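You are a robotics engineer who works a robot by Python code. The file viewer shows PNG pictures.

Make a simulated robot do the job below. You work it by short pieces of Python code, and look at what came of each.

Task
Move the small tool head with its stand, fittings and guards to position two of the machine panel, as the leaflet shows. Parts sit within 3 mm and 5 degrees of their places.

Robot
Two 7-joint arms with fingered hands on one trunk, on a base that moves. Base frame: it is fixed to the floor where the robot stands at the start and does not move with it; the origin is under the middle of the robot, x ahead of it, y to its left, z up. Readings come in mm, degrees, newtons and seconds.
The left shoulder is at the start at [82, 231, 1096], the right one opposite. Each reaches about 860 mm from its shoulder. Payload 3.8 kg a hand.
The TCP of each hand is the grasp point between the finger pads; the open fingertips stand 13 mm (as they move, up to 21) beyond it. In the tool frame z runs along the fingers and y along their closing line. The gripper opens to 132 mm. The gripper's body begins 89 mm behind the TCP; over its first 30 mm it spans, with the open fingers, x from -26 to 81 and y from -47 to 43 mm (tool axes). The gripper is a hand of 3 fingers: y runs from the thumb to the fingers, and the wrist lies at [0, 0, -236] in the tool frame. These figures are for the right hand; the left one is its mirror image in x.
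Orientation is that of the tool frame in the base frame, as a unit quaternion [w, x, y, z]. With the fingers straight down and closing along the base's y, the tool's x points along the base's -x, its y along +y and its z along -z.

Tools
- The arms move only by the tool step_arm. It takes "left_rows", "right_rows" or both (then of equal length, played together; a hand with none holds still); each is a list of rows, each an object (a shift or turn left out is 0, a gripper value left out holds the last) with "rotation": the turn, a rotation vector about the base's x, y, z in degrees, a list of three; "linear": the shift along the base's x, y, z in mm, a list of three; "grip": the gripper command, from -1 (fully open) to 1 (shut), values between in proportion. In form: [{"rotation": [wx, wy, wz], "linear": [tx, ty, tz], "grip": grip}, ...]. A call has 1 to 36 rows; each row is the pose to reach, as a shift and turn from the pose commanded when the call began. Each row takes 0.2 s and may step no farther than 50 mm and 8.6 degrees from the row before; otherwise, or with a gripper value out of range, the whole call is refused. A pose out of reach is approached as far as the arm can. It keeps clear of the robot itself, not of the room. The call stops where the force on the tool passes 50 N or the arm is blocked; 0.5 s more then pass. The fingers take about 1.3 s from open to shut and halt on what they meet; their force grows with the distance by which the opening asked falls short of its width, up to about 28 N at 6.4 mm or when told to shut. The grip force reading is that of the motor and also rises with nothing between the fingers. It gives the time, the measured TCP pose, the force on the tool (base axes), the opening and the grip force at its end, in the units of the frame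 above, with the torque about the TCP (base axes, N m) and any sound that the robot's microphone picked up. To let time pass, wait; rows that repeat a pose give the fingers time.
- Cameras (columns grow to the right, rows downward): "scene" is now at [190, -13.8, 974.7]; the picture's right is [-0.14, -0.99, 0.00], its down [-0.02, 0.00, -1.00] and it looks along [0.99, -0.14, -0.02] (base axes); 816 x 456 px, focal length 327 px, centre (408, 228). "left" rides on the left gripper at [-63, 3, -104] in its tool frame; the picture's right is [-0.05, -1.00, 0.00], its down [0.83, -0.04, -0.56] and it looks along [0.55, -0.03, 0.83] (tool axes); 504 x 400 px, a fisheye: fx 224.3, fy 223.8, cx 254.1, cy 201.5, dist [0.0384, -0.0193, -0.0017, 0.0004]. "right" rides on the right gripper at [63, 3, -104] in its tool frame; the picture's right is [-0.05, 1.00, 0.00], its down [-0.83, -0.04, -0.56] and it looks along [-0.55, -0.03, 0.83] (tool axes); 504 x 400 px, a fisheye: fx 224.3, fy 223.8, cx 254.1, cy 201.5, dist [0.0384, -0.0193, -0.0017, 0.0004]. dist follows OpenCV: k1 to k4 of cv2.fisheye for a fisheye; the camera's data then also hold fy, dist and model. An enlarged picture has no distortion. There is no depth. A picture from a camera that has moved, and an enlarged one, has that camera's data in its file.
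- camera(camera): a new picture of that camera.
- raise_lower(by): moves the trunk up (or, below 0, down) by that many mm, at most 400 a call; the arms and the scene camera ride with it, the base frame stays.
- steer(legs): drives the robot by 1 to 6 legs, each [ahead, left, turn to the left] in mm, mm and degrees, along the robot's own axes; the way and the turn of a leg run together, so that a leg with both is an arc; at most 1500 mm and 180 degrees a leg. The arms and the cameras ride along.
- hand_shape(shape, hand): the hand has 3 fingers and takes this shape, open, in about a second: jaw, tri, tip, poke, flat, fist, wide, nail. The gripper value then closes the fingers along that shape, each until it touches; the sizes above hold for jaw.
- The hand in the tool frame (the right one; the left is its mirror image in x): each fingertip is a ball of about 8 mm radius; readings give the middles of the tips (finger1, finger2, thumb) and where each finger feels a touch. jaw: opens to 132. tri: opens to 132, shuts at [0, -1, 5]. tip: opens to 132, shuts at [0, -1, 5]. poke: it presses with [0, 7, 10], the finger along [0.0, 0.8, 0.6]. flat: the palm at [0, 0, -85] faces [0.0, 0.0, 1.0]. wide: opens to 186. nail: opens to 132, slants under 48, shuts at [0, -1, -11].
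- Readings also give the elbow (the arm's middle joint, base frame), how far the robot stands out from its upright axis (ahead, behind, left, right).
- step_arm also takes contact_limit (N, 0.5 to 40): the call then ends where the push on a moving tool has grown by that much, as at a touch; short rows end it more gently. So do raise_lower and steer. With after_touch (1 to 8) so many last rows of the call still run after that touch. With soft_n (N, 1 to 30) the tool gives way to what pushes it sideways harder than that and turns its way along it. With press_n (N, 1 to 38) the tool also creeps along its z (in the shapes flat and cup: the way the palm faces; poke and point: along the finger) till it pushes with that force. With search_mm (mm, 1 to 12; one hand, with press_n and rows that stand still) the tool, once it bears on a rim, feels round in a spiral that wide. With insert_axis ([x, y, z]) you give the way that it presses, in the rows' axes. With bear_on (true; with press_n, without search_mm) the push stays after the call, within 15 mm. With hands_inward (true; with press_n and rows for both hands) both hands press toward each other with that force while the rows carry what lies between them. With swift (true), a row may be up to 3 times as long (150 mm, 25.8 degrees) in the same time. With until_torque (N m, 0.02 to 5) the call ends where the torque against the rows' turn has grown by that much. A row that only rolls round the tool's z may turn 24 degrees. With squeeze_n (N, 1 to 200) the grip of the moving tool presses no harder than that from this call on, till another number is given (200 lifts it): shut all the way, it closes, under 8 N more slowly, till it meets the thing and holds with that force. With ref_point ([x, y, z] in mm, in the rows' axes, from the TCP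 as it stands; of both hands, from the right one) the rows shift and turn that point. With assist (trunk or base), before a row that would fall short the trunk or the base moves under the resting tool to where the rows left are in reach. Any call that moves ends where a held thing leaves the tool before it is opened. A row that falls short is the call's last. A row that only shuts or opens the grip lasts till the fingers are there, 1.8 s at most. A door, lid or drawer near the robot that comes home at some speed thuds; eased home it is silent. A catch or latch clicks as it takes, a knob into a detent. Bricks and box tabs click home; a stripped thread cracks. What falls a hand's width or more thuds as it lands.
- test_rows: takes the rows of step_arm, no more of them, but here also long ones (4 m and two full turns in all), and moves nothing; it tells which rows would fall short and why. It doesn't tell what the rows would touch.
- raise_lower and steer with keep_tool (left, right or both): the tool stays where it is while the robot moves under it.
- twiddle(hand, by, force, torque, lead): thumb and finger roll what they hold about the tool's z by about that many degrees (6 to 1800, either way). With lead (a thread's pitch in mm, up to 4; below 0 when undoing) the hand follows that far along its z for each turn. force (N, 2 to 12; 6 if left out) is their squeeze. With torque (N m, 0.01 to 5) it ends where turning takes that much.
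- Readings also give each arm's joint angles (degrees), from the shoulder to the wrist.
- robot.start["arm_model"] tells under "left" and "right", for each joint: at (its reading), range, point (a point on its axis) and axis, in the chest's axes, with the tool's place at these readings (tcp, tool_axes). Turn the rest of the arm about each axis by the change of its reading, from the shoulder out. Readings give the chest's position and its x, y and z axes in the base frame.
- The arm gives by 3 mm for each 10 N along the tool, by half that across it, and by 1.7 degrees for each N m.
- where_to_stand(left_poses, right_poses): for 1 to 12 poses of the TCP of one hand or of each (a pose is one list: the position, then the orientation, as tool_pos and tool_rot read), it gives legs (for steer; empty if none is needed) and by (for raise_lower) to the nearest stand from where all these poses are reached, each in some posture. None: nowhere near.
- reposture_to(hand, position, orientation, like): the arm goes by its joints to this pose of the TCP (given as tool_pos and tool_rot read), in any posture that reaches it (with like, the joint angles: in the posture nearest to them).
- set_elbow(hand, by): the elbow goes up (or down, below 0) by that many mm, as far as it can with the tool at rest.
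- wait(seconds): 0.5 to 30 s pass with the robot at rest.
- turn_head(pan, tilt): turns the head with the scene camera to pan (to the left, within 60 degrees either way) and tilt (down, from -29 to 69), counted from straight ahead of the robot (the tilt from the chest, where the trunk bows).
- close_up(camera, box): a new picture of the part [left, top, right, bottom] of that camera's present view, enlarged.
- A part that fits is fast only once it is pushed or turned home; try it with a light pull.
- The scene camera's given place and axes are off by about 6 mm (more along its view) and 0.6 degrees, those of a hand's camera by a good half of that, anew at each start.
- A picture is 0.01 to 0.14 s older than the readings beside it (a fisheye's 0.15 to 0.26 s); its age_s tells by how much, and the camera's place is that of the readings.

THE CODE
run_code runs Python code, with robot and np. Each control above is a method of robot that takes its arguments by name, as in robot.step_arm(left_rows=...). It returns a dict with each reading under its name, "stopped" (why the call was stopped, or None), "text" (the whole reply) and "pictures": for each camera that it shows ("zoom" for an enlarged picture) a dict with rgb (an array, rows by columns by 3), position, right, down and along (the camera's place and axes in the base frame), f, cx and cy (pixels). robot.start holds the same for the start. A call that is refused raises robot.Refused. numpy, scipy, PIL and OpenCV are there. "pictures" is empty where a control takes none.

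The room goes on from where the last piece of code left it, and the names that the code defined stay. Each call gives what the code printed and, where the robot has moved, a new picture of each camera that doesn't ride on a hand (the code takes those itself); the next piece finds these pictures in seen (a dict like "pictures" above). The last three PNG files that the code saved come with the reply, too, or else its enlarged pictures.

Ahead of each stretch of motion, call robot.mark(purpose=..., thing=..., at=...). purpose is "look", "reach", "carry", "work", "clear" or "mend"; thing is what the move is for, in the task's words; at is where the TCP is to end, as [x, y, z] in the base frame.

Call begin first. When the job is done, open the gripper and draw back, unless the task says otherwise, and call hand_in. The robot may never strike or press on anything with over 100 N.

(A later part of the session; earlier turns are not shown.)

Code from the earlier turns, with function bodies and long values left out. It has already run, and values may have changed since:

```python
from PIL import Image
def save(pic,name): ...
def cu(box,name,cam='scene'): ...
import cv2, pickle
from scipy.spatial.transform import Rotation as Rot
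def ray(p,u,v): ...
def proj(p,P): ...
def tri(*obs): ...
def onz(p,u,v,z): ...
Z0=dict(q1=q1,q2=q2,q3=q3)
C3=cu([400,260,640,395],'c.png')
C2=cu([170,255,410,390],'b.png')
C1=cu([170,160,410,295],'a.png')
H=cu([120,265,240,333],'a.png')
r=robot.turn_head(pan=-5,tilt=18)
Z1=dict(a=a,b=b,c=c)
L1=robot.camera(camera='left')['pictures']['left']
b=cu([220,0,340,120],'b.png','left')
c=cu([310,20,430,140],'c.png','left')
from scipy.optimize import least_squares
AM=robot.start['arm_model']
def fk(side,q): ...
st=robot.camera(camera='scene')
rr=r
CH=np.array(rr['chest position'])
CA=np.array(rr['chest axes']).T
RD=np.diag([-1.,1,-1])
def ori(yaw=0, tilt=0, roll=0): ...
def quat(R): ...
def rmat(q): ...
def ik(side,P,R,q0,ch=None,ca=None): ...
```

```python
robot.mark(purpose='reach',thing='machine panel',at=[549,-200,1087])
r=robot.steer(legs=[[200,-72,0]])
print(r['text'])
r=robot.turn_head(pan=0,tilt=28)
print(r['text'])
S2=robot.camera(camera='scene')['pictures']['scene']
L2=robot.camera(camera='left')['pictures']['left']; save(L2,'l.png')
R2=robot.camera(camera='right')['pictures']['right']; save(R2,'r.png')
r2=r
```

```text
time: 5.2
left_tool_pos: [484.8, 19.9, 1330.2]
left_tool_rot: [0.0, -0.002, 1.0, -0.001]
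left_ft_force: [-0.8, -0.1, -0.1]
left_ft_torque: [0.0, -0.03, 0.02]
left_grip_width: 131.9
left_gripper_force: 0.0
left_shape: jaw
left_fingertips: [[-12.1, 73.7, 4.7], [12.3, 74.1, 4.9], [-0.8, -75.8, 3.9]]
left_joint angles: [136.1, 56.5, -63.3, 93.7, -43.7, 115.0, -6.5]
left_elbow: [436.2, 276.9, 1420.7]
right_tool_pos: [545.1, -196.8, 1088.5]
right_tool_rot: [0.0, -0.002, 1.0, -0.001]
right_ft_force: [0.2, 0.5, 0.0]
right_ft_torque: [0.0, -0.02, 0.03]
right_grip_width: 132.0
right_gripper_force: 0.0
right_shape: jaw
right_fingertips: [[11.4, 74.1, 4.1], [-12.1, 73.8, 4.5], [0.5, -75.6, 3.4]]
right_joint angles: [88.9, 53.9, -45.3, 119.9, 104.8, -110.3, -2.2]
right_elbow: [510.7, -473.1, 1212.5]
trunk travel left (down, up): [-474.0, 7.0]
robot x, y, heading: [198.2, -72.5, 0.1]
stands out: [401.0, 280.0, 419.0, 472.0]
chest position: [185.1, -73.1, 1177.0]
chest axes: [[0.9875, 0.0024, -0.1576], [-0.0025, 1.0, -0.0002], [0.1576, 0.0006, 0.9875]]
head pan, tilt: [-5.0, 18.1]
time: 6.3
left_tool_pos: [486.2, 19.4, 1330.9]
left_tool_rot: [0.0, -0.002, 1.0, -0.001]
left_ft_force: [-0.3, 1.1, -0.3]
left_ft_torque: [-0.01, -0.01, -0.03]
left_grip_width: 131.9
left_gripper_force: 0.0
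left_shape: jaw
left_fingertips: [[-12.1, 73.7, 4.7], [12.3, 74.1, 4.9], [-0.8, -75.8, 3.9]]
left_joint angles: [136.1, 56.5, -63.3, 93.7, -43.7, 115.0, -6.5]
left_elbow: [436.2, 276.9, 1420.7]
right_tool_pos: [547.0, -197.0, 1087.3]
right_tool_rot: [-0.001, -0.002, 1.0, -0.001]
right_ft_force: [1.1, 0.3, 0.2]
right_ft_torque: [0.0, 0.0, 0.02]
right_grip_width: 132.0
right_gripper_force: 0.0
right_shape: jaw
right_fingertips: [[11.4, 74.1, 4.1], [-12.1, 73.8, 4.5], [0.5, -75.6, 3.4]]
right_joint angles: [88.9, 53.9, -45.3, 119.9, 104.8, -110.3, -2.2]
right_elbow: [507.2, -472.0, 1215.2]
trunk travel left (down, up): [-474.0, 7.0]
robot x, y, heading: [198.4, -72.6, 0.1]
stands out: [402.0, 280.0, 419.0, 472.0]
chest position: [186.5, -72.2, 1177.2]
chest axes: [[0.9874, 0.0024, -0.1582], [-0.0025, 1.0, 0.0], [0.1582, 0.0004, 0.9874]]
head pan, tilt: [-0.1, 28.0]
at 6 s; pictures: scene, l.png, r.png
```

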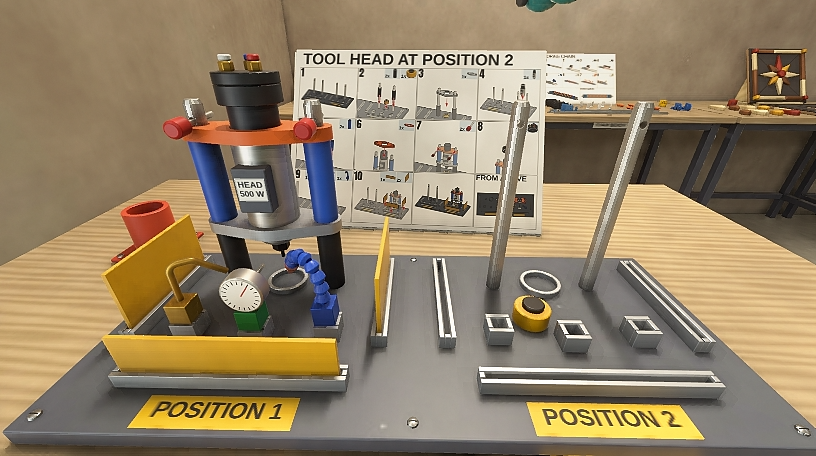

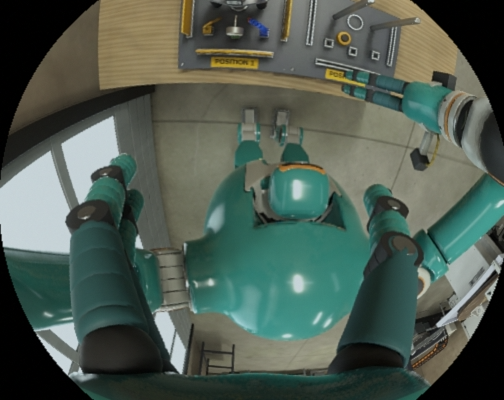

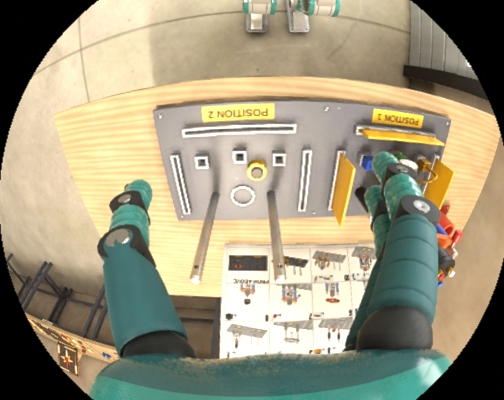

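```python
Z2={}
Z2['a']=cu([290,60,426,136],'a.png')
Z2['b']=cu([410,160,546,236],'b.png')
Z2['pins']=cu([155,45,355,157],'c.png')
```

```text
at 6 s; pictures: a.png, b.png, c.png
```

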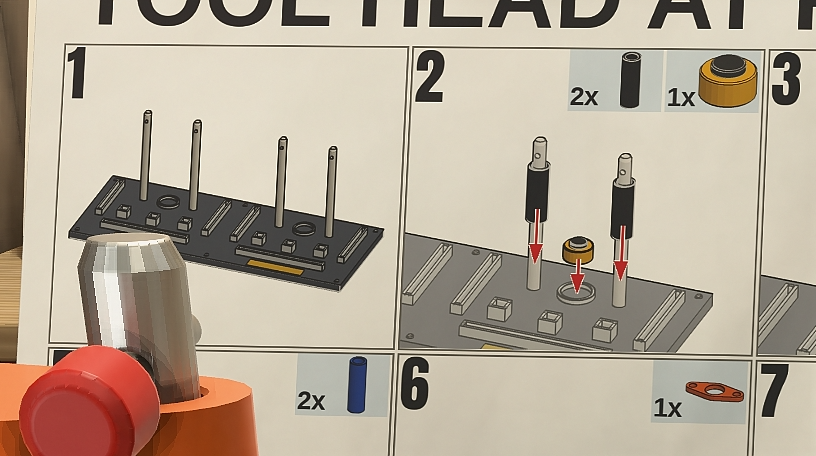

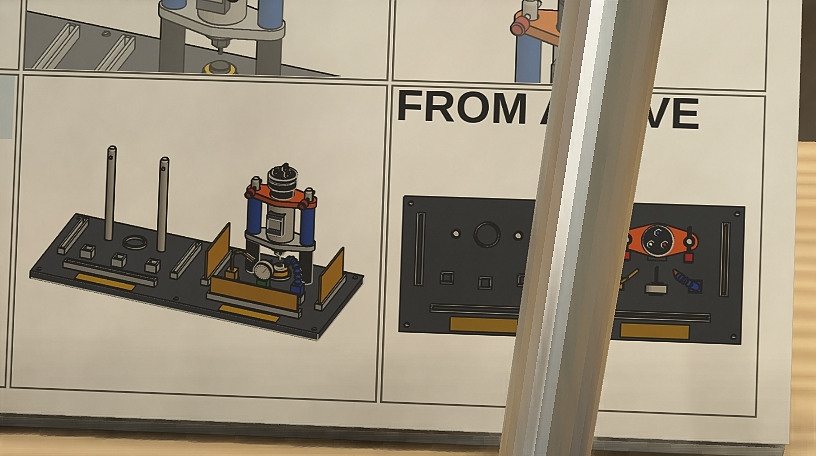

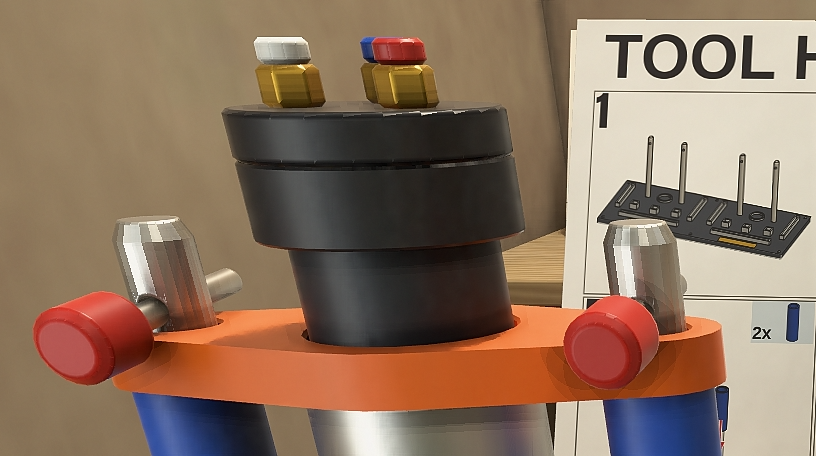

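```python
Z2['p1']=cu([95,215,405,405],'a.png')
Z2['p2']=cu([420,240,740,419],'b.png')
Z2['tops']=cu([500,85,670,180],'c.png')
```

```text
at 6 s; pictures: a.png, b.png, c.png
```

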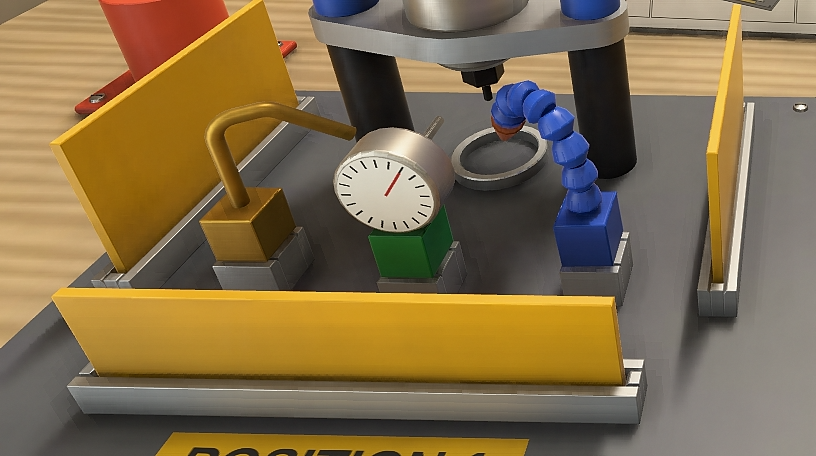

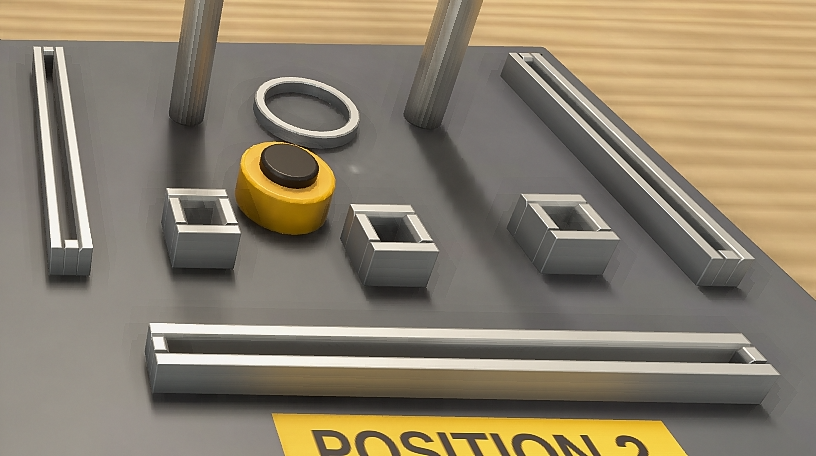

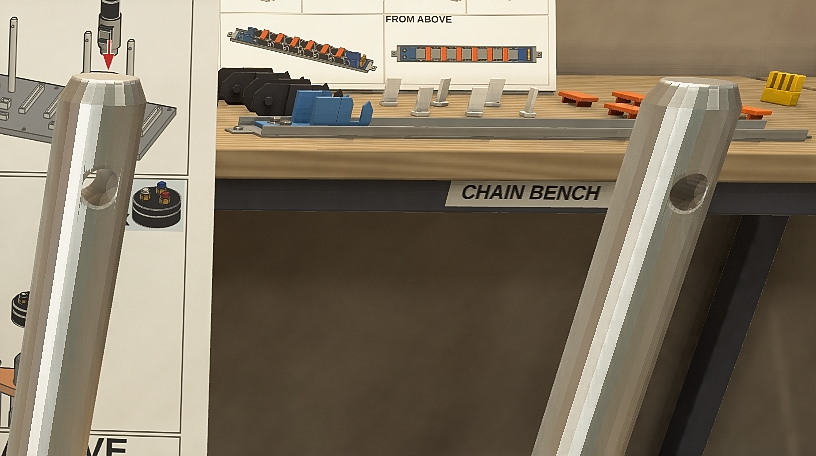

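```python
Z2['Lp1']=cu([180,0,300,80],'a.png','left')
Z2['Rp2']=cu([160,100,320,240],'b.png','right')
Z2['Rp1']=cu([310,100,470,240],'c.png','right')
```

```text
at 6 s; pictures: a.png, b.png, c.png
```

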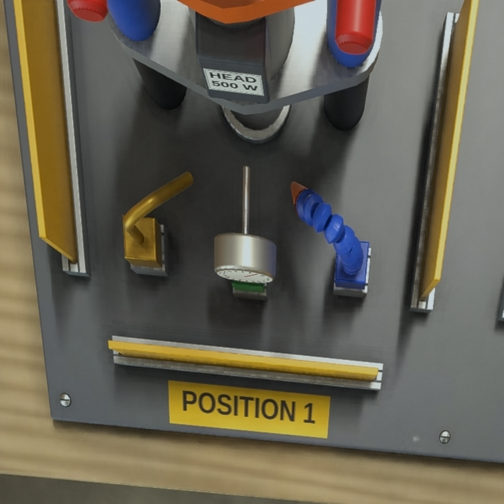

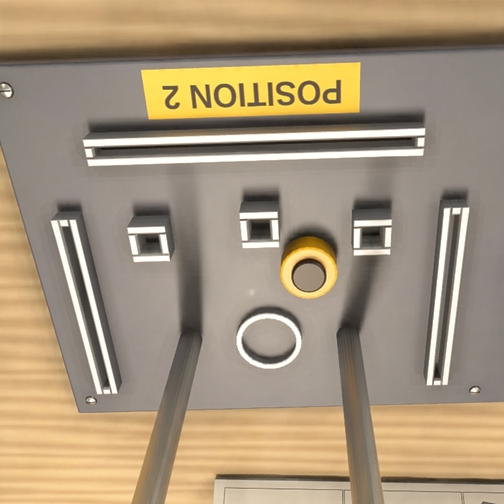

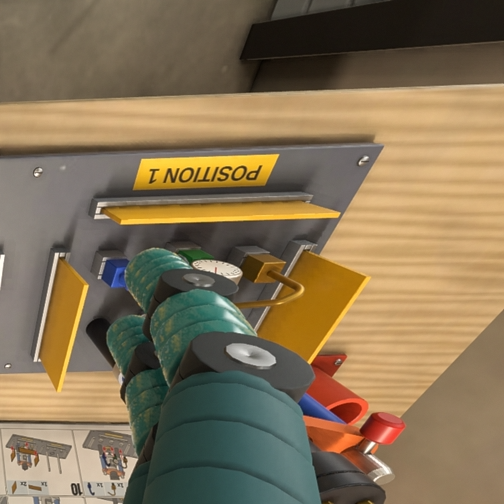

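```python
CAMERR={'scene':np.zeros(6),'left':np.zeros(6),'right':np.zeros(6)}
def fix(p,cam,e=None):
    e=CAMERR[cam] if e is None else e
    M=np.array([p['right'],p['down'],p['along']],float).T
    U,_,Vt=np.linalg.svd(M);M=U@Vt
    M2=M@Rot.from_rotvec(np.radians(e[3:])).as_matrix()
    q=dict(p);q['position']=np.array(p['position'])+M@e[:3];q['right'],q['down'],q['along']=M2.T
    return q
PAR=dict(x0=712,y0=-75,z0=811,yaw=-0.9,D=300,fx0=-137,fx1=-120,fl=90,hr=14,sx0=-87,sx1=37,sy=117,sw=8,ax=-75,ay=68,bx=-84,hs=11,hk=18,lx0=-168,lx1=-143,ly=60,cy=55,hc=205,hh=186,scx=-163,scx2=35,scy=288)
def W(P,loc):
    c,s=np.cos(np.radians(P['yaw'])),np.sin(np.radians(P['yaw']))
    return np.array([P['x0']+c*loc[0]-s*loc[1],P['y0']+s*loc[0]+c*loc[1],P['z0']+loc[2]])
def feat(P,n):
    k,t,c=n; yc=P['D']/2*(1 if k==1 else -1 if k==2 else 0)
    sg={'L':1,'R':-1,'B':1,'F':-1,'M':0}
    if t=='front': l=[P['fx1'] if c[0]=='B' else P['fx0'],yc+sg[c[1]]*P['fl'],P['hr']]
    elif t[:4]=='rail': l=[P['sx1'] if c[0]=='B' else P['sx0'],yc+sg[t[4]]*P['sy']+sg[c[1]]*P['sw'],P['hr']]
    elif t[:4]=='sock': l=[(P['bx'] if t[4]=='M' else P['ax'])+sg[c[0]]*P['hs'],yc+sg[t[4]]*P['ay']+sg[c[1]]*P['hs'],P['hk']]
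    elif t=='label': l=[P['lx1'] if c[0]=='B' else P['lx0'],yc+sg[c[1]]*P['ly'],0.3]
    elif t=='top': l=[0,yc+sg[c]*P['cy'],P['hc']]
    elif t=='hole': l=[-7.3,yc+sg[c]*P['cy'],P['hh']]
    elif t=='screw': l=[P['scx'] if c[0]=='F' else P['scx2'],sg[c[1]]*P['scy'],2]
    elif t=='ring': l=[0,yc,P.get('hg',6)]
    return W(P,l)
PAR['hg']=6
OBS=[]
def ob(p,cam,k,t,**kw):
    for c,uv in kw.items(): OBS.append((p,cam,(k,t,c),np.array(uv,float)))
p=Z2['p2']
ob(p,'scene',2,'railL',BL=(33,47),BR=(62,47),FL=(49,248),FR=(93,248))
ob(p,'scene',2,'railR',BL=(508,54),BR=(539,54),FL=(711,259),FR=(753,259))
ob(p,'scene',2,'front',BL=(148,323),BR=(744,335),FL=(154,365),FR=(779,375))
ob(p,'scene',2,'sockL',BL=(166,188),BR=(226,189),FL=(177,232),FR=(240,233))
ob(p,'scene',2,'sockM',BL=(350,204),BR=(412,205),FL=(373,249),FR=(438,251))
ob(p,'scene',2,'sockR',BL=(521,194),BR=(582,195),FL=(555,238),FR=(619,239))
ob(p,'scene',2,'label',BL=(272,413),BR=(661,421)); ob(p,'scene',2,'ring',M=(306.5,107))
p=Z2['Rp2']
ob(p,'right',2,'front',FR=(83,138),FL=(425,128),BR=(86,166),BL=(425,155))
ob(p,'right',2,'railR',FR=(51,220),FL=(76,219),BR=(98,394),BL=(120,393))
ob(p,'right',2,'railL',FR=(441,208),FL=(469,207),BR=(426,385),BL=(447,385))
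ob(p,'right',2,'sockR',FR=(128,229),FL=(166,228),BR=(134,262),BL=(170,261))
ob(p,'right',2,'sockM',FR=(240,212),FL=(278,211),BR=(242,247),BL=(279,246))
ob(p,'right',2,'sockL',FR=(354,220),FL=(392,219),BR=(353,255),BL=(391,254))
ob(p,'right',2,'label',FR=(141,70),FL=(360,62),BR=(148,119),BL=(359,112)); ob(p,'right',2,'ring',M=(269,341))
ob(p,'right',0,'screw',FR=(5,90),BR=(91,401),BM=(475,390))
p=Z2['Rp1']
ob(p,'right',1,'label',FR=(140,159),FL=(280,154),BR=(134,190),BL=(264,185)); ob(p,'right',0,'screw',FM=(38,172),FL=(364,160))
p=Z2['Lp1']
ob(p,'left',1,'label',BL=(168,380),BR=(330,394),FL=(170,424),FR=(328,438)); ob(p,'left',0,'screw',FL=(65,400),FM=(445,437))
ob(p,'left',1,'front',BR=(383,364),FR=(382,387),BL=(112,336))
p=Z1['Lc']
ob(p,'left',2,'label',BL=(189,74),BR=(314,90),FL=(178,116),FR=(301,131)); ob(p,'left',0,'screw',FM=(88,92),FR=(379,128))
p=Z2['p1']
ob(p,'scene',1,'label',BL=(173,432),BR=(529,439)); ob(p,'scene',1,'front',FL=(66,386),FR=(642,397),BR=(644,360))
ob(p,'scene',1,'railR',FL=(698,291),FR=(738,292),BR=(754,103)); ob(p,'scene',0,'screw',BM=(800,106))
ob(p,'scene',1,'sockL',FL=(212,264),FR=(272,266),BR=(304,227)); ob(p,'scene',1,'sockR',FL=(560,270),FR=(619,272),BR=(630,231))
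ob(Z2['tops'],'scene',2,'top',L=(106,76),R=(699,81)); ob(Z2['tops'],'scene',2,'hole',L=(99,188),R=(690,193))
ob(Z2['pins'],'scene',1,'top',L=(147,219),R=(638,223))
p=Z1['p2']
ob(p,'scene',2,'label',BL=(293,341),BR=(647,327),FL=(322,392),FR=(695,376))
ob(p,'scene',2,'railL',BL=(13,75),BR=(45,74),FL=(67,226),FR=(108,225))
ob(p,'scene',2,'railR',BL=(528,62),BR=(556,63),FL=(697,206),FR=(736,204))
ob(p,'scene',2,'front',BL=(171,272),BR=(719,253),FL=(182,296),FR=(743,275))
ob(p,'scene',2,'sockL',BL=(174,175),BR=(234,174),FL=(189,205),FR=(251,203))
ob(p,'scene',2,'sockM',BL=(358,179),BR=(416,177),FL=(381,210),FR=(441,208))
ob(p,'scene',2,'sockR',BL=(523,165),BR=(579,163),FL=(553,194),FR=(611,192)); ob(p,'scene',0,'screw',FM=(28,386))
ob(Z1['p1'],'scene',1,'label',BL=(307,402),BR=(631,389),FL=(282,449),FR=(627,433)); ob(Z1['p1'],'scene',0,'screw',FL=(65,441))
ob(Z1['top'],'scene',1,'top',L=(129,201),R=(628,199)); ob(Z1['b'],'scene',2,'top',L=(596,202)); ob(Z1['b'],'scene',2,'hole',L=(600,277))
ob(C3,'scene',2,'label',FL=(324,360),FR=(653,342),BL=(296,328),BR=(611,313))
ob(C2,'scene',1,'label',FL=(149,430),FR=(557,406),BL=(184,391),BR=(562,372))
ob(Z0['q1'],'right',2,'label',FL=(366,97),FR=(153,102),BL=(370,130),BR=(164,135)); ob(Z0['q1'],'right',2,'ring',M=(299,287))
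ob(Z0['q1'],'right',2,'sockL',FR=(371,217),FL=(408,216),BR=(371,241),BL=(407,240))
ob(Z0['q1'],'right',2,'sockR',FR=(148,225),FL=(186,224),BR=(156,246),BL=(192,245))
ob(Z0['q2'],'right',0,'screw',FM=(82,100),BM=(68,295))
EXTRA=[]
def bundle(verbose=True):
    keys=list(PAR); cams=['scene','left','right']
    sig={'scene':[4,4,8,.4,.4,.4],'left':[2,2,3,.25,.25,.25],'right':[2,2,3,.25,.25,.25]}
    def un(x): return dict(zip(keys,x[:len(keys)])),{c:x[len(keys)+6*i:len(keys)+6*i+6] for i,c in enumerate(cams)}
    def f(x):
        P,E=un(x);res=[];cache={}
        for p,cam,n,uv in OBS:
            if id(p) not in cache: cache[id(p)]=fix(p,cam,E[cam])
            res+=list(proj(cache[id(p)],feat(P,n))+0-uv)
        for c in cams: res+=list(E[c]/np.array(sig[c]))
        for g in EXTRA: res+=list(g(P,E))
        return np.array(res)
    s=least_squares(f,np.r_[[PAR[k] for k in keys],np.concatenate([CAMERR[c] for c in cams])],loss='soft_l1',f_scale=1.5)
    P,E=un(s.x);PAR.update(P);CAMERR.update(E)
    sd=np.sqrt(np.diag(np.linalg.inv(s.jac.T@s.jac)))
    print({k:(round(float(v),2),round(float(d),2)) for (k,v),d in zip(P.items(),sd)});print(E)
    rs=s.fun[:2*len(OBS)].reshape(-1,2);print('rms',np.sqrt((rs**2).mean()))
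    if verbose:
        for (p,cam,n,uv),e in zip(OBS,rs):
            if np.linalg.norm(e)>2.5: print(cam,np.array(p['position']).round(0),n,e)
bundle()
```

```text
{'x0': (723.11, 0.78), 'y0': (-78.05, 1.64), 'z0': (816.19, 0.77), 'yaw': (-0.97, 0.04), 'D': (300.52, 0.35), 'fx0': (-142.27, 0.33), 'fx1': (-127.92, 0.33), 'fl': (96.4, 0.17), 'hr': (13.69, 0.22), 'sx0': (-95.59, 0.31), 'sx1': (36.06, 0.43), 'sy': (118.31, 0.16), 'sw': (7.58, 0.11), 'ax': (-79.63, 0.28), 'ay': (68.27, 0.11), 'bx': (-86.92, 0.32), 'hs': (11.32, 0.06), 'hk': (17.84, 0.21), 'lx0': (-175.13, 0.36), 'lx1': (-149.23, 0.33), 'ly': (60.22, 0.1), 'cy': (55.17, 0.11), 'hc': (207.24, 0.3), 'hh': (188.5, 0.3), 'scx': (-167.92, 0.4), 'scx2': (51.6, 0.68), 'scy': (287.13, 0.39), 'hg': (6.0, 0.53)}
{'scene': array([-1.73, -5.07,  5.23, -0.03,  0.1 , -0.21]), 'left': array([ 0.57, -1.8 ,  2.42,  0.07,  0.25, -0.57]), 'right': array([-1.7 , -0.01, -1.69, -0.66, -0.02,  0.08])}
rms 1.1152526291070706
right [ 484. -194. 1191.] (2, 'railL', 'FR') [ 2.54 -0.23]
left [ 353.   96. 1434.] (2, 'label', 'FR') [-3.54 -0.56]
scene [ 401.  -73. 1058.] (1, 'front', 'FR') [-4.11 -0.81]
scene [ 206.   -9. 1076.] (2, 'railR', 'BL') [-9.23 -0.02]
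scene [ 206.   -9. 1076.] (2, 'railR', 'BR') [-5.74 -1.84]
scene [ 206.   -9. 1076.] (1, 'top', 'L') [-2.35 -1.27]
scene [190. -14. 975.] (2, 'label', 'BR') [-5.54 -0.27]
right [ 288. -121. 1089.] (0, 'screw', 'FM') [1.29 2.64]
at 6 s; pictures: none, as the robot has not moved
```

```python
OBS[:]=[o for o in OBS if not ((o[0] is Z1['p2'] and o[2][1]=='railR' and o[2][2][0]=='B') or (o[0] is C3 and o[2][2]=='BR'))]
EXTRA.append(lambda P,E:[(P['D']-300)/0.15,(P['cy']-55)/0.1])
bundle()
def Lc(Pw,k=1):
    P=PAR;c,s=np.cos(np.radians(P['yaw'])),np.sin(np.radians(P['yaw']));d=np.array(Pw)-[P['x0'],P['y0'],P['z0']]
    return np.array([c*d[0]+s*d[1],-s*d[0]+c*d[1]-P['D']/2*(1 if k==1 else -1),d[2]])
def Wk(k,x,y,z): return W(PAR,[x,y+PAR['D']/2*(1 if k==1 else -1),z])
fs=lambda p:fix(p,'scene'); fr=lambda p:fix(p,'right'); fl=lambda p:fix(p,'left')
def T(name,*obs,k=1):
    P,e=tri(*obs);print(name,Lc(P,k),e);return P
def onplane(p,u,v,ax,val,k=1):
    o,d=ray(p,u,v);a=Lc(o,k);b=Lc(o+d,k)-a;return a+b*(val-a[ax])/b[ax]
T('pinL face',(fs(Z2['pins']),66,349),(fs(Z1['top']),92,316),(fs(C1),311,157))
T('pinR face',(fs(Z2['pins']),603,346),(fs(Z1['top']),620,316),(fs(C1),574,160))
print('pinL face y55',onplane(fs(Z2['pins']),66,349,1,55),'tip',onplane(fs(Z2['pins']),236,279,1,55),'rear',onplane(fs(Z2['pins']),112,329,1,55))
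T('white',(fs(Z2['pins']),281,38),(fs(Z1['top']),305,34),(fs(C1),428,35))
T('red',(fs(Z2['pins']),398,39),(fs(Z1['top']),419,34),(fs(C1),484,36))
T('blue',(fs(Z1['top']),379,30),(fs(C1),463,43),(fs(Z2['pins']),383,38))
T('front guard TL',(fs(Z2['p1']),52,296),(fs(Z1['p1']),217,270),(fs(C2),105,230),(fl(Z2['Lp1']),108,348))
T('front guard TR',(fs(Z2['p1']),616,306),(fs(Z1['p1']),708,254),(fs(C2),653,211))
T('left guard TF',(fs(Z2['p1']),55,143),(fs(Z1['p1']),182,156),(fs(C2),86,127))
T('left guard TB',(fs(Z1['p1']),287,56),(fs(C2),217,74))
T('right guard TF',(fs(Z2['p1']),713,152),(fs(Z1['p1']),772,141),(fs(C2),724,113))
T('right guard TB',(fs(Z2['p1']),737,5),(fs(Z1['p1']),756,46),(fs(C2),712,67))
T('dial ctr',(fs(Z2['p1']),386,195),(fs(Z1['p1']),484,193),(fs(C2),414,168))
T('dial tip',(fs(Z2['p1']),440,118),(fl(Z2['Lp1']),246,167))
T('brass tip',(fs(Z2['p1']),353,134),(fs(Z1['p1']),424,158),(fl(Z2['Lp1']),190,177))
T('hose tip',(fs(Z1['p1']),566,157),(fs(Z2['p1']),506,139),(fl(Z2['Lp1']),294,184))
T('hose top',(fs(Z1['p1']),598,91),(fs(Z2['p1']),522,81),(fs(C2),546,69))
T('brass block FL',(fs(Z2['p1']),199,222),(fs(Z1['fit']),45,377));T('brass block FR',(fs(Z2['p1']),251,223),(fs(Z1['fit']),130,375));T('brass block BR',(fs(Z2['p1']),282,189),(fs(Z1['fit']),156,337))
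T('blue block FL',(fs(Z2['p1']),554,226),(fs(Z1['fit']),627,360));T('blue block FR',(fs(Z2['p1']),610,227),(fs(Z1['fit']),713,357));T('blue block BR',(fs(Z2['p1']),616,192),(fs(Z1['fit']),711,319))
T('bit tip',(fs(Z2['p1']),488,99),(fs(Z1['fit']),440,223))
T('puck top',(fs(Z2['p2']),289,162),(fr(Z2['Rp2']),308,275),(fs(Z1['p2']),296,149),k=2)
for n,(u,v) in dict(captop=(458,62),capbot=(458,122),orT=(458,164),orB=(458,192),grT=(455,386),grB=(455,412)).items(): print(n,onplane(fs(C1),u,v,0,-28 if 'cap' in n else -33))
for n,(u,v) in dict(capL=(395,90),capR=(522,90),neckL=(409,140),neckR=(509,140),bodyL=(400,210),bodyR=(517,210),orL=(298,178),orR=(615,178),blL=(553,280),blR=(608,280)).items(): print(n,onplane(fs(C1),u,v,0,0))
T('holder',(fs(Z1['p1']),130,60),(fs(H),422,139),(fs(S2),145,208))
```

```text
{'x0': (722.89, 0.73), 'y0': (-77.75, 1.56), 'z0': (816.42, 0.75), 'yaw': (-0.97, 0.04), 'D': (300.06, 0.14), 'fx0': (-142.02, 0.29), 'fx1': (-127.7, 0.3), 'fl': (96.28, 0.15), 'hr': (13.68, 0.22), 'sx0': (-95.44, 0.29), 'sx1': (36.43, 0.43), 'sy': (118.12, 0.13), 'sw': (7.58, 0.11), 'ax': (-79.5, 0.26), 'ay': (68.19, 0.09), 'bx': (-86.79, 0.3), 'hs': (11.31, 0.05), 'hk': (17.85, 0.21), 'lx0': (-174.95, 0.31), 'lx1': (-148.97, 0.29), 'ly': (60.13, 0.08), 'cy': (55.05, 0.07), 'hc': (206.98, 0.23), 'hh': (188.27, 0.25), 'scx': (-167.69, 0.36), 'scx2': (51.72, 0.69), 'scy': (286.81, 0.33), 'hg': (6.08, 0.53)}
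{'scene': array([-2.1 , -5.05,  5.56, -0.02,  0.11, -0.21]), 'left': array([ 0.54, -1.89,  2.72,  0.08,  0.25, -0.59]), 'right': array([-1.18, -0.37, -1.63, -0.71, -0.03,  0.07])}
rms 0.8829626515931692
left [ 353.   96. 1434.] (2, 'label', 'FR') [-3.67 -0.49]
scene [ 401.  -73. 1058.] (1, 'front', 'FR') [-4.02 -0.74]
scene [ 206.   -9. 1076.] (2, 'front', 'BR') [-2.45  0.63]
right [ 288. -121. 1089.] (0, 'screw', 'FM') [1.03 2.9 ]
pinL face [-38.69  54.18 186.62] [0.5, 0.9, 0.8]
pinR face [-32.16 -54.26 186.07] [0.6, 0.4, 0.2]
pinL face y55 [-38.35  55.   186.41] tip [ 27.61  55.   190.03] rear [-22.73  55.   187.46]
white [ -6.36  12.43 242.97] [0.2, 0.4, 0.6]
red [ -7.06 -12.14 242.98] [0.3, 0.3, 0.4]
blue [ 14.36   0.45 242.93] [0.6, 0.6, 0.2]
front guard TL [-137.12   89.91   50.17] [0.3, 0.2, 0.1, 0.6]
front guard TR [-136.58  -90.53   49.96] [0.9, 0.4, 0.6]
left guard TF [-89.31 118.46  74.88] [0.0, 0.1, 0.2]
left guard TB [ 29.04 117.47  75.11] [0.1, 0.1]
right guard TF [ -88.45 -117.87   74.53] [0.5, 0.2, 0.3]
right guard TB [  31.5  -117.86   74.26] [0.3, 0.5, 0.2]
dial ctr [-94.54   0.21  57.54] [0.1, 0.2, 0.1]
dial tip [-47.43   0.05  58.89] [0.4, 0.4]
brass tip [-53.64  33.62  54.98] [0.2, 0.2, 0.1]
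hose tip [-50.95 -27.88  52.05] [0.4, 0.5, 0.2]
hose top [-67.55 -45.63  90.18] [0.4, 0.1, 0.4]
brass block FL [-91.2   77.    40.74] [0.3, 0.3]
brass block FR [-90.47  57.95  40.1 ] [0.4, 0.4]
brass block BR [-70.84  57.61  40.03] [0.2, 0.2]
blue block FL [-89.77 -56.98  40.02] [0.1, 0.1]
blue block FR [-88.8  -77.59  39.37] [0.5, 0.5]
blue block BR [-70.42 -76.48  40.53] [0.0, 0.0]
bit tip [-0.17  0.15 37.45] [0.3, 0.3]
puck top [-57.05  28.71  21.62] [0.5, 0.4, 0.1]
captop [-28.    -4.19 228.51]
capbot [-28.    -4.16 202.27]
orT [-33.    -5.03 183.67]
orB [-33.    -5.02 171.52]
grT [-33.    -3.65  87.09]
grB [-33.    -3.63  75.74]
capL [  0.    28.87 218.74]
capR [  0.   -28.05 219.75]
neckL [  0.    22.72 195.87]
neckR [  0.   -22.14 196.41]
bodyL [  0.    26.78 163.63]
bodyR [  0.   -25.75 163.84]
orL [  0.    71.41 178.01]
orR [  0.   -70.82 179.1 ]
blL [  0.   -42.2  131.09]
blR [  0.   -67.61 130.98]
holder [100.68 230.93  49.68] [0.5, 0.4, 0.2]
at 6 s; pictures: none, as the robot has not moved
```

```python
LIB=r'''
from scipy.spatial.transform import Slerp
ST={}
def upd(r):
    global ST
    if 'left_tool_pos' in r: ST=r
    return r
def pose(s): return np.array(ST[s+'_tool_pos'],float), rmat(ST[s+'_tool_rot'])
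def G(w): return float(np.clip(1-w/66.,-1,1))
def ang(A,B): return float(np.degrees(np.linalg.norm(Rot.from_matrix(A@B.T).as_rotvec())))
def wp(p,R=None,w=None,v=45,b=30): return dict(p=np.array(p,float),R=R,w=w,v=v,b=b)
def plan(s,wps,acc=14,start=None,n=None):
    p0,R0=pose(s) if start is None else start
    P=[p0];Rs=[R0];V=[];B=[0];Wd=[ST[s+'_grip_width']];usew=any(w['w'] is not None for w in wps)
    for w in wps:
        P.append(w['p']);Rs.append(Rs[-1] if w['R'] is None else w['R']);V.append(w['v']);B.append(w['b']);Wd.append(Wd[-1] if w['w'] is None else w['w'])
    m=len(wps);L=[max(np.linalg.norm(P[i+1]-P[i]),1e-6) for i in range(m)]
    us=np.linspace(0,m,m*200+1);sl=Slerp(np.arange(m+1),Rot.from_matrix(np.array(Rs)))
    pts=np.array([np.interp(us,np.arange(m+1),np.array(P)[:,k]) for k in range(3)]).T
    for i in range(1,m):
        b=min(B[i],L[i-1]*.5,L[i]*.5)
        if b<0.5: continue
        ua,ub=i-b/L[i-1],i+b/L[i];A=P[i]+(P[i-1]-P[i])*b/L[i-1];C=P[i]+(P[i+1]-P[i])*b/L[i]
        k=(us>ua)&(us<ub);t=np.where(us[k]<i,.5*(us[k]-ua)/(i-ua),.5+.5*(us[k]-i)/(ub-i))[:,None]
        pts[k]=(1-t)**2*A+2*t*(1-t)*P[i]+t**2*C
    rots=sl(us);dl=np.linalg.norm(np.diff(pts,axis=0),axis=1);da=np.degrees((rots[1:]*rots[:-1].inv()).magnitude())
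    ds=np.maximum(np.maximum(dl,da*45/7.8),1e-6);vm=np.array([V[min(int(u),m-1)] for u in us[:-1]],float)
    v=np.r_[0,np.minimum(vm[:-1],vm[1:]),0]
    for i in range(1,len(v)): v[i]=min(v[i],np.sqrt(v[i-1]**2+2*acc*ds[i-1]))
    for i in range(len(v)-2,-1,-1): v[i]=min(v[i],np.sqrt(v[i+1]**2+2*acc*ds[i]))
    t=np.r_[0,np.cumsum(ds/np.maximum((v[1:]+v[:-1])/2,1e-3))];N=max(int(np.ceil(t[-1])),1,n or 0)
    uu=np.interp(np.linspace(0,t[-1],N+1)[1:],t,us);out=[]
    for u in uu:
        out.append((np.array([np.interp(u,us,pts[:,k]) for k in range(3)]),sl(min(u,m)).as_matrix(),float(np.interp(u,np.arange(m+1),Wd)) if usew else None))
    return out
def torows(tr,p0,R0):
    rows=[]
    for p,R,w in tr:
        d=dict(linear=[float(x) for x in p-p0],rotation=[float(x) for x in np.degrees(Rot.from_matrix(R@R0.T).as_rotvec())])
        if w is not None: d['grip']=G(w)
        rows.append(d)
    return rows
def show(s,r=None):
    r=ST if r is None else r
    p,R=np.array(r[s+'_tool_pos']),rmat(r[s+'_tool_rot'])
    print(s,'pos',p,'L1',Lc(p,1),'L2y %.2f'%Lc(p,2)[1],'F',r[s+'_ft_force'],'T',r[s+'_ft_torque'],'w',r[s+'_grip_width'],'gf',r[s+'_gripper_force'],'tips',r[s+'_fingertips'],'q',np.round(r[s+'_joint angles']).astype(int).tolist())
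def extra(r):
    known=('left_','right_','time','trunk','robot x','stands','chest','head pan')
    for l in r['text'].split('\n'):
        if not l.startswith(known) or 'touch' in l: print('  >',l)
    if r.get('stopped'): print('  STOPPED',r['stopped'])
def go(left=None,right=None,test=False,acc=14,delay=None,**kw):
    trs={s:plan(s,w,acc) for s,w in (('left',left),('right',right)) if w}
    for s,k in (delay or {}).items(): trs[s]=[(*pose(s),None)]*k+trs[s]
    N=max(len(t) for t in trs.values())
    for s in trs: trs[s]=trs[s]+[trs[s][-1]]*(N-len(trs[s]))
    base={s:pose(s) for s in trs}
    if test:
        idx=list(range(N)) if N<=36 else sorted(set(np.linspace(0,N-1,36).round().astype(int)))
        r=robot.test_rows(**{s+'_rows':torows([trs[s][i] for i in idx],*base[s]) for s in trs});print(N,'rows:',r['text']);return r
    for i in range(0,N,36):
        r=upd(robot.step_arm(**{s+'_rows':torows(trs[s][i:i+36],*base[s]) for s in trs},**kw));extra(r)
        if r.get('stopped'): break
        base={s:trs[s][min(i+35,N-1)][:2] for s in trs}
    for s in trs:
        show(s);print('   err',pose(s)[0]-trs[s][-1][0],np.degrees(Rot.from_matrix(pose(s)[1]@trs[s][-1][1].T).as_rotvec()),'rows',N)
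    return r
def rows(s,rr,**kw):
    r=upd(robot.step_arm(**{s+'_rows':rr},**kw));extra(r);show(s);return r
def grip(s,w,**kw): return rows(s,[dict(grip=G(w))],**kw)
def line(s,d,step,**kw):
    d=np.array(d,float);n=int(np.ceil(np.linalg.norm(d)/step))
    return rows(s,[dict(linear=[float(x) for x in d*(i+1)/n]) for i in range(n)],**kw)
def mark(purpose,thing,at): robot.mark(purpose=purpose,thing=thing,at=[float(x) for x in at])
def tips(s):
    p,R=pose(s);return [p+R@np.array(t) for t in ST[s+'_fingertips']]
def cam(c,name=None):
    p=robot.camera(camera=c)['pictures'][c]
    if name: save(p,name)
    return p
def look(c,P,size,name):
    p=fix(cam(c),c);uv=proj(p,P);d=np.linalg.norm(np.array(P)-p['position']);h=size/2/d*p['f']
    Wd,Ht=(816,456) if c=='scene' else (504,400);hx,hy=(h*816/456,h) if c=='scene' else (h,h)
    u=np.clip(uv[0],hx,Wd-hx);v=np.clip(uv[1],hy,Ht-hy)
    z=robot.close_up(camera=c,box=[int(max(u-hx,0)),int(max(v-hy,0)),int(min(u+hx,Wd)),int(min(v+hy,Ht))])['pictures']['zoom'];z['cam']=c
    save(z,name);return z
def F(z): return fix(z,z['cam'])
def circ(C,r,axis=2,n=48):
    t=np.linspace(0,2*np.pi,n+1);e=[i for i in range(3) if i!=axis];o=np.zeros((n+1,3));o[:,e[0]]=r*np.cos(t);o[:,e[1]]=r*np.sin(t);return np.array(C)+o
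def over(z,curves,name,col=(0,255,0),sc=1):
    im=np.ascontiguousarray(z['rgb']).copy();p=F(z)
    if sc!=1: im=cv2.resize(im,None,fx=sc,fy=sc,interpolation=cv2.INTER_CUBIC)
    for c in curves:
        c=np.atleast_2d(c);uv=np.array([proj(p,x) for x in c])*sc
        if len(c)==1: cv2.drawMarker(im,tuple(int(round(x)) for x in uv[0]),col,cv2.MARKER_CROSS,9,1)
        else: cv2.polylines(im,[np.round((uv-.5)*16).astype(np.int32)],False,col,1,cv2.LINE_AA,4)
    Image.fromarray(im).save(name)
'''
open('lib.py','w').write(LIB);exec(LIB)
upd(r2)
YAW=PAR['yaw']
def chest(): return np.array(ST['chest position']),np.array(ST['chest axes']).T
q0=np.array(ST['left_joint angles'])
for nm,P,o in [('cap',Wk(1,0,0,228),(0,0,90)),('capup',Wk(1,0,0,280),(0,0,90)),('park',(600,400,830),(0,0,90)),('park',(690,350,820),(0,0,90)),('hold',(830,301,1050),(0,0,90)),('cap',Wk(1,0,0,228),(0,0,-90)),('park',(600,400,830),(0,0,-90)),('p2',Wk(2,0,80,260),(0,0,90)),('p2',Wk(2,0,80,260),(0,0,-90))]:
    print(nm,o,*ik('left',np.array(P),ori(*o),q0,*chest()))
Rc=ori(0,0,90+YAW)
go(left=[wp(Wk(1,0,0,300),Rc,78),wp(Wk(1,0,0,228)),wp(Wk(1,0,0,270)),wp((640,300,1080)),wp((600,400,900)),wp((600,400,830))],test=True)
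Rc2=ori(0,0,-90+YAW)
go(left=[wp(Wk(1,0,0,300),Rc2,78),wp(Wk(1,0,0,228)),wp(Wk(1,0,0,270)),wp((640,300,1080)),wp((600,400,900)),wp((600,400,830))],test=True)
print('table',onplane(fs(T:=Z1['p1']),35,199,2,-16))
```

```text
cap (0, 0, 90) [113.  51. -95.  80. -67.  83.  49.] 0.0
capup (0, 0, 90) [119.  51. -96.  77. -63.  87.  47.] 0.0
park (0, 0, 90) [ 59.  89. -72.  97. -88.  64.  21.] 0.0
park (0, 0, 90) [ 72.  73. -81.  80. -86.  67.  22.] 0.0
hold (0, 0, 90) [103.  40. -88.  12. -76.  97.  -7.] 0.3
cap (0, 0, -90) [ 111.   51.  -91.   80.  -70.   85. -130.] 0.0
park (0, 0, -90) [  57.   89.  -70.   97.  -88.   65. -159.] 0.0
p2 (0, 0, 90) [122.  15. -94.  46. -60.  89.  53.] 0.0
p2 (0, 0, -90) [ 120.   15.  -91.   46.  -63.   90. -126.] 0.0
28 rows: every row is in reach
left fingertips at the last pose, as now bent (base frame): [[526.0, 414.0, 825.0], [526.0, 390.0, 825.0], [675.0, 399.0, 826.0]]
29 rows: every row is in reach
left fingertips at the last pose, as now bent (base frame): [[674.0, 387.0, 825.0], [674.0, 411.0, 825.0], [525.0, 402.0, 826.0]]
table [ 62.54 273.76 -16.  ]
at 6 s; pictures: scene
```

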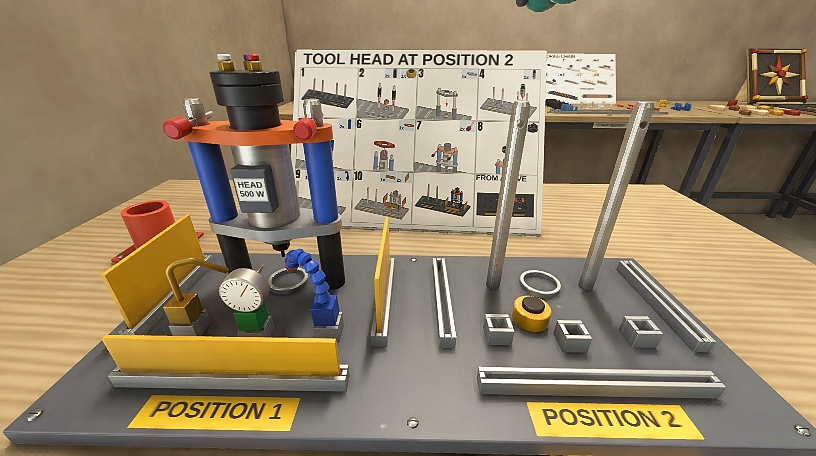

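```python
def T(name,*obs,k=1):
    P,e=tri(*obs);print(name,Lc(P,k),e);return P
mark('reach','cap of the tool head',Wk(1,0,0,228))
go(left=[wp(Wk(1,0,0,340),Rc,78,b=60),wp(Wk(1,0,0,275))])
A1=look('left',Wk(1,0,0,200),190,'a.png')
A2=look('scene',Wk(1,0,0,250),170,'b.png')
L3=cam('left','c.png')
```

```text
> left joints allow a turn about the tool's z of: [220.0, -150.0]
left pos [ 725.7   72.4 1088.8] L1 [  0.27   0.14 272.38] L2y 300.20 F [1.1, 0.3, 0.6] T [0.05, -0.01, 0.0] w 77.0 gf 0.1 tips [[-13.2, 46.5, 4.1], [12.3, 46.5, 5.3], [-0.4, -48.2, 4.9]] q [120, 51, -99, 77, -62, 85, 44]
   err [ 0.27  0.14 -2.62] [-0.16  0.   -0.  ] rows 16
at 10 s; pictures: scene, a.png, b.png, c.png
```

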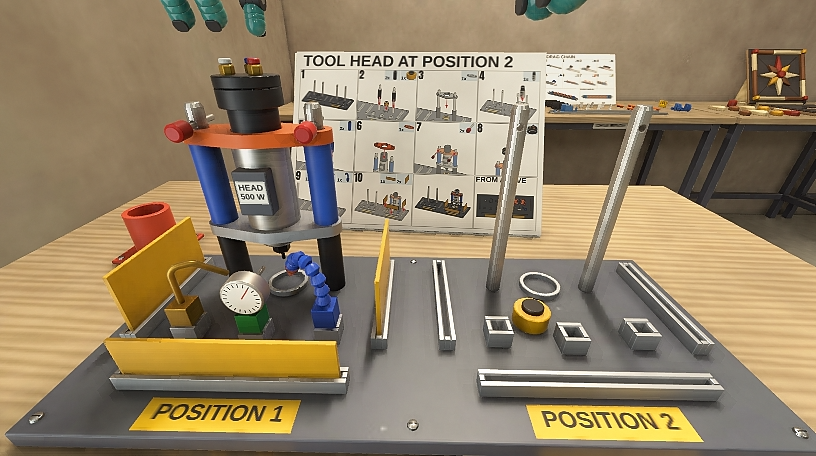

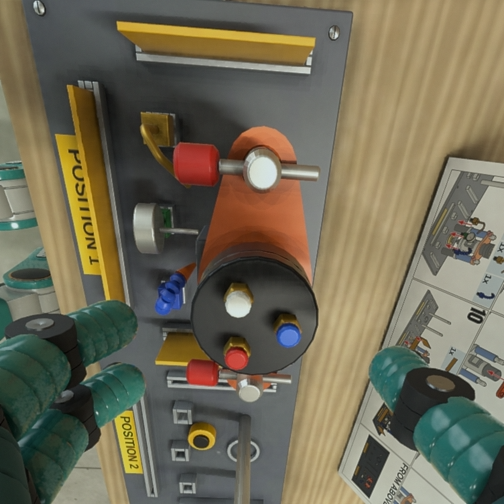

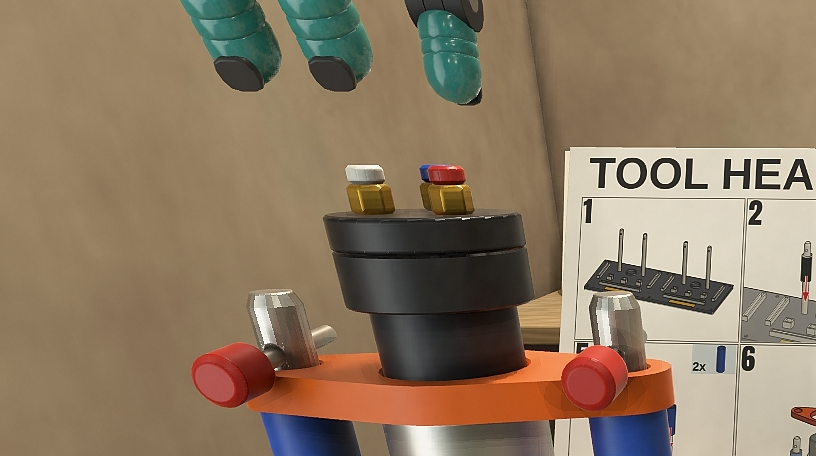

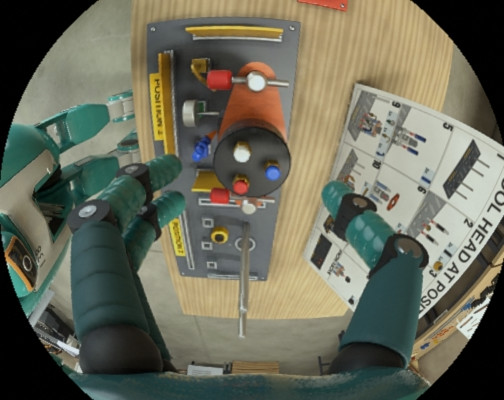

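```python
_feat0=feat
def feat(P,n):
    if n[1]=='pt': return W(P,[P[n[2]+'_x'],P[n[2]+'_y']+150,P[n[2]+'_z']])
    return _feat0(P,n)
for nm,v in dict(white=(-6.4,12.4,243),red=(-7,-12,243),blue=(14.4,.4,243)).items():
    for a,x in zip('xyz',v): PAR[nm+'_'+a]=x
ob(A1,'left',1,'top',L=(262,168),R=(250,393)); ob(A1,'left',0,'screw',FL=(39,7),BL=(334,33)); ob(A1,'left',2,'ring',M=(243,451))
ob(A1,'left',1,'pt',white=(238,301),red=(236,358),blue=(288,335))
ob(Z2['pins'],'scene',1,'pt',white=(281,38),red=(398,39)); ob(Z1['top'],'scene',1,'pt',white=(305,34),red=(419,34),blue=(379,30)); ob(C1,'scene',1,'pt',white=(428,35),red=(484,36),blue=(463,43))
ob(A2,'scene',1,'pt',white=(364,166),red=(446,167)); ob(A2,'scene',1,'top',L=(270,292),R=(613,294))
ob(A1,'left',1,'label',FL=(56,134)); ob(A1,'left',1,'railL',BR=(309,73),FR=(137,59))
bundle()
print(Wk(1,0,0,0),Wk(2,0,0,0))
for t in tips('left'): print(proj(F(A2),t),proj(F(A1),t))
B1=look('left',Wk(1,0,55,190),75,'a.png')
B2=look('left',Wk(1,0,-55,190),75,'b.png')
B3=cu([305,235,365,295],'c.png','left')
```

```text
{'x0': (723.23, 0.5), 'y0': (-79.07, 0.51), 'z0': (815.97, 0.55), 'yaw': (-0.95, 0.04), 'D': (300.08, 0.14), 'fx0': (-142.17, 0.26), 'fx1': (-127.84, 0.27), 'fl': (96.28, 0.14), 'hr': (13.65, 0.2), 'sx0': (-95.64, 0.26), 'sx1': (36.08, 0.4), 'sy': (118.08, 0.12), 'sw': (7.59, 0.1), 'ax': (-79.63, 0.24), 'ay': (68.2, 0.09), 'bx': (-86.92, 0.27), 'hs': (11.31, 0.05), 'hk': (17.77, 0.2), 'lx0': (-175.07, 0.27), 'lx1': (-149.1, 0.25), 'ly': (60.11, 0.08), 'cy': (55.07, 0.07), 'hc': (206.85, 0.21), 'hh': (188.17, 0.23), 'scx': (-167.8, 0.33), 'scx2': (51.31, 0.56), 'scy': (286.63, 0.3), 'hg': (5.88, 0.5), 'white_x': (-6.31, 0.45), 'white_y': (12.4, 0.24), 'white_z': (242.72, 0.26), 'red_x': (-6.45, 0.47), 'red_y': (-11.99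, 0.21), 'red_z': (242.69, 0.25), 'blue_x': (14.11, 0.53), 'blue_y': (0.09, 0.25), 'blue_z': (242.65, 0.3)}
{'scene': array([-0.81, -4.72,  6.03, -0.03,  0.11, -0.22]), 'left': array([ 1.02, -0.19,  4.19,  0.3 ,  0.27, -0.51]), 'right': array([-2.47, -0.31, -1.02, -0.7 , -0.03,  0.06])}
rms 0.9039887053268181
left [ 353.   96. 1434.] (2, 'label', 'FR') [-4.3  -0.72]
scene [ 401.  -73. 1058.] (1, 'front', 'FR') [-3.98 -0.77]
scene [ 206.   -9. 1076.] (2, 'front', 'BR') [-2.53  0.56]
right [ 288. -121. 1089.] (0, 'screw', 'FM') [0.98 2.99]
[725.73  70.95 815.97] [ 720.74 -229.08  815.97]
[242.45  48.29] [107.17 319.31]
[347.06  54.1 ] [120.39 384.09]
[458.94  79.33] [391.45 368.41]
at 10 s; pictures: a.png, b.png, c.png
```

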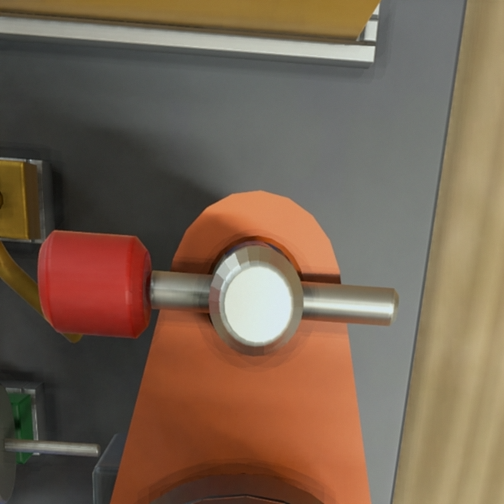

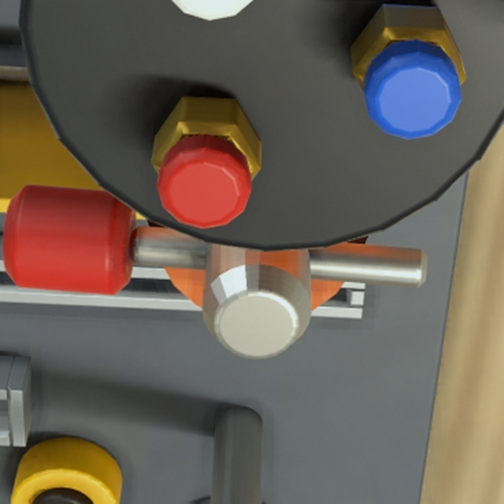

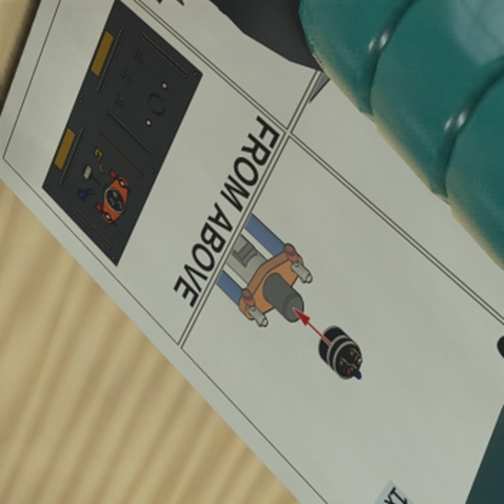

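```python
for nm,z,pts in (('L',B1,[(40,284),(150,289),(399,307),(95,232),(95,336),(350,287),(350,323),(258,191),(172,268),(341,275),(112,500),(368,500)]),('R',B2,[(4,238),(134,245),(427,268),(70,186),(70,293),(380,249),(380,284)])):
    print(nm,[onplane(F(z),u,v,2,188 if i<7 else 184).round(1).tolist() for i,(u,v) in enumerate(pts)])
LC=cu([470,180,540,222],'c.png')
mark('reach','cap of the tool head',Wk(1,-1,0,222))
go(left=[wp(Wk(1,-1.0,0,222),Rc,v=25)])
grip('left',0,squeeze_n=20)
A3=look('scene',Wk(1,0,0,220),120,'a.png')
```

```text
L [[-38.5, 53.5, 188.0], [-18.7, 54.0, 188.0], [26.7, 53.9, 188.0], [-28.3, 62.0, 188.0], [-28.9, 45.8, 188.0], [17.4, 56.5, 188.0], [18.1, 50.8, 188.0], [-0.1, 69.7, 184.0], [-15.0, 57.3, 184.0], [15.9, 58.1, 184.0], [-26.9, 15.4, 184.0], [26.4, 18.6, 184.0]]
R [[-38.4, -55.4, 188.0], [-18.6, -55.4, 188.0], [26.6, -56.9, 188.0], [-28.1, -45.6, 188.0], [-28.6, -65.0, 188.0], [19.0, -53.8, 188.0], [19.7, -60.3, 188.0]]
  > left joints allow a turn about the tool's z of: [220.0, -140.0]
left pos [ 726.4   71.5 1038.7] L1 [  0.66   0.56 222.73] L2y 300.64 F [0.6, 0.2, -0.2] T [0.01, 0.0, 0.01] w 77.0 gf 0.1 tips [[-13.2, 46.5, 4.1], [12.3, 46.5, 5.3], [-0.4, -48.2, 4.9]] q [115, 50, -100, 80, -64, 79, 46]
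   err [1.67 0.53 0.73] [-0. -0. -0.] rows 4
  > left_touch: [[-10.2, 25.5, 5.2], [10.0, 28.8, 4.0], [1.0, -26.0, 4.3]]
  > left joints allow a turn about the tool's z of: [220.0, -140.0]
left pos [ 726.4   71.5 1038.8] L1 [  0.66   0.56 222.83] L2y 300.64 F [0.2, -0.3, 0.1] T [0.02, -0.03, 0.01] w 48.1 gf 19.8 tips [[-12.5, 30.5, 4.3], [13.2, 32.6, 4.7], [0.6, -33.0, 3.8]] q [115, 50, -100, 80, -64, 79, 46]
at 13 s; pictures: scene, c.png, a.png
```

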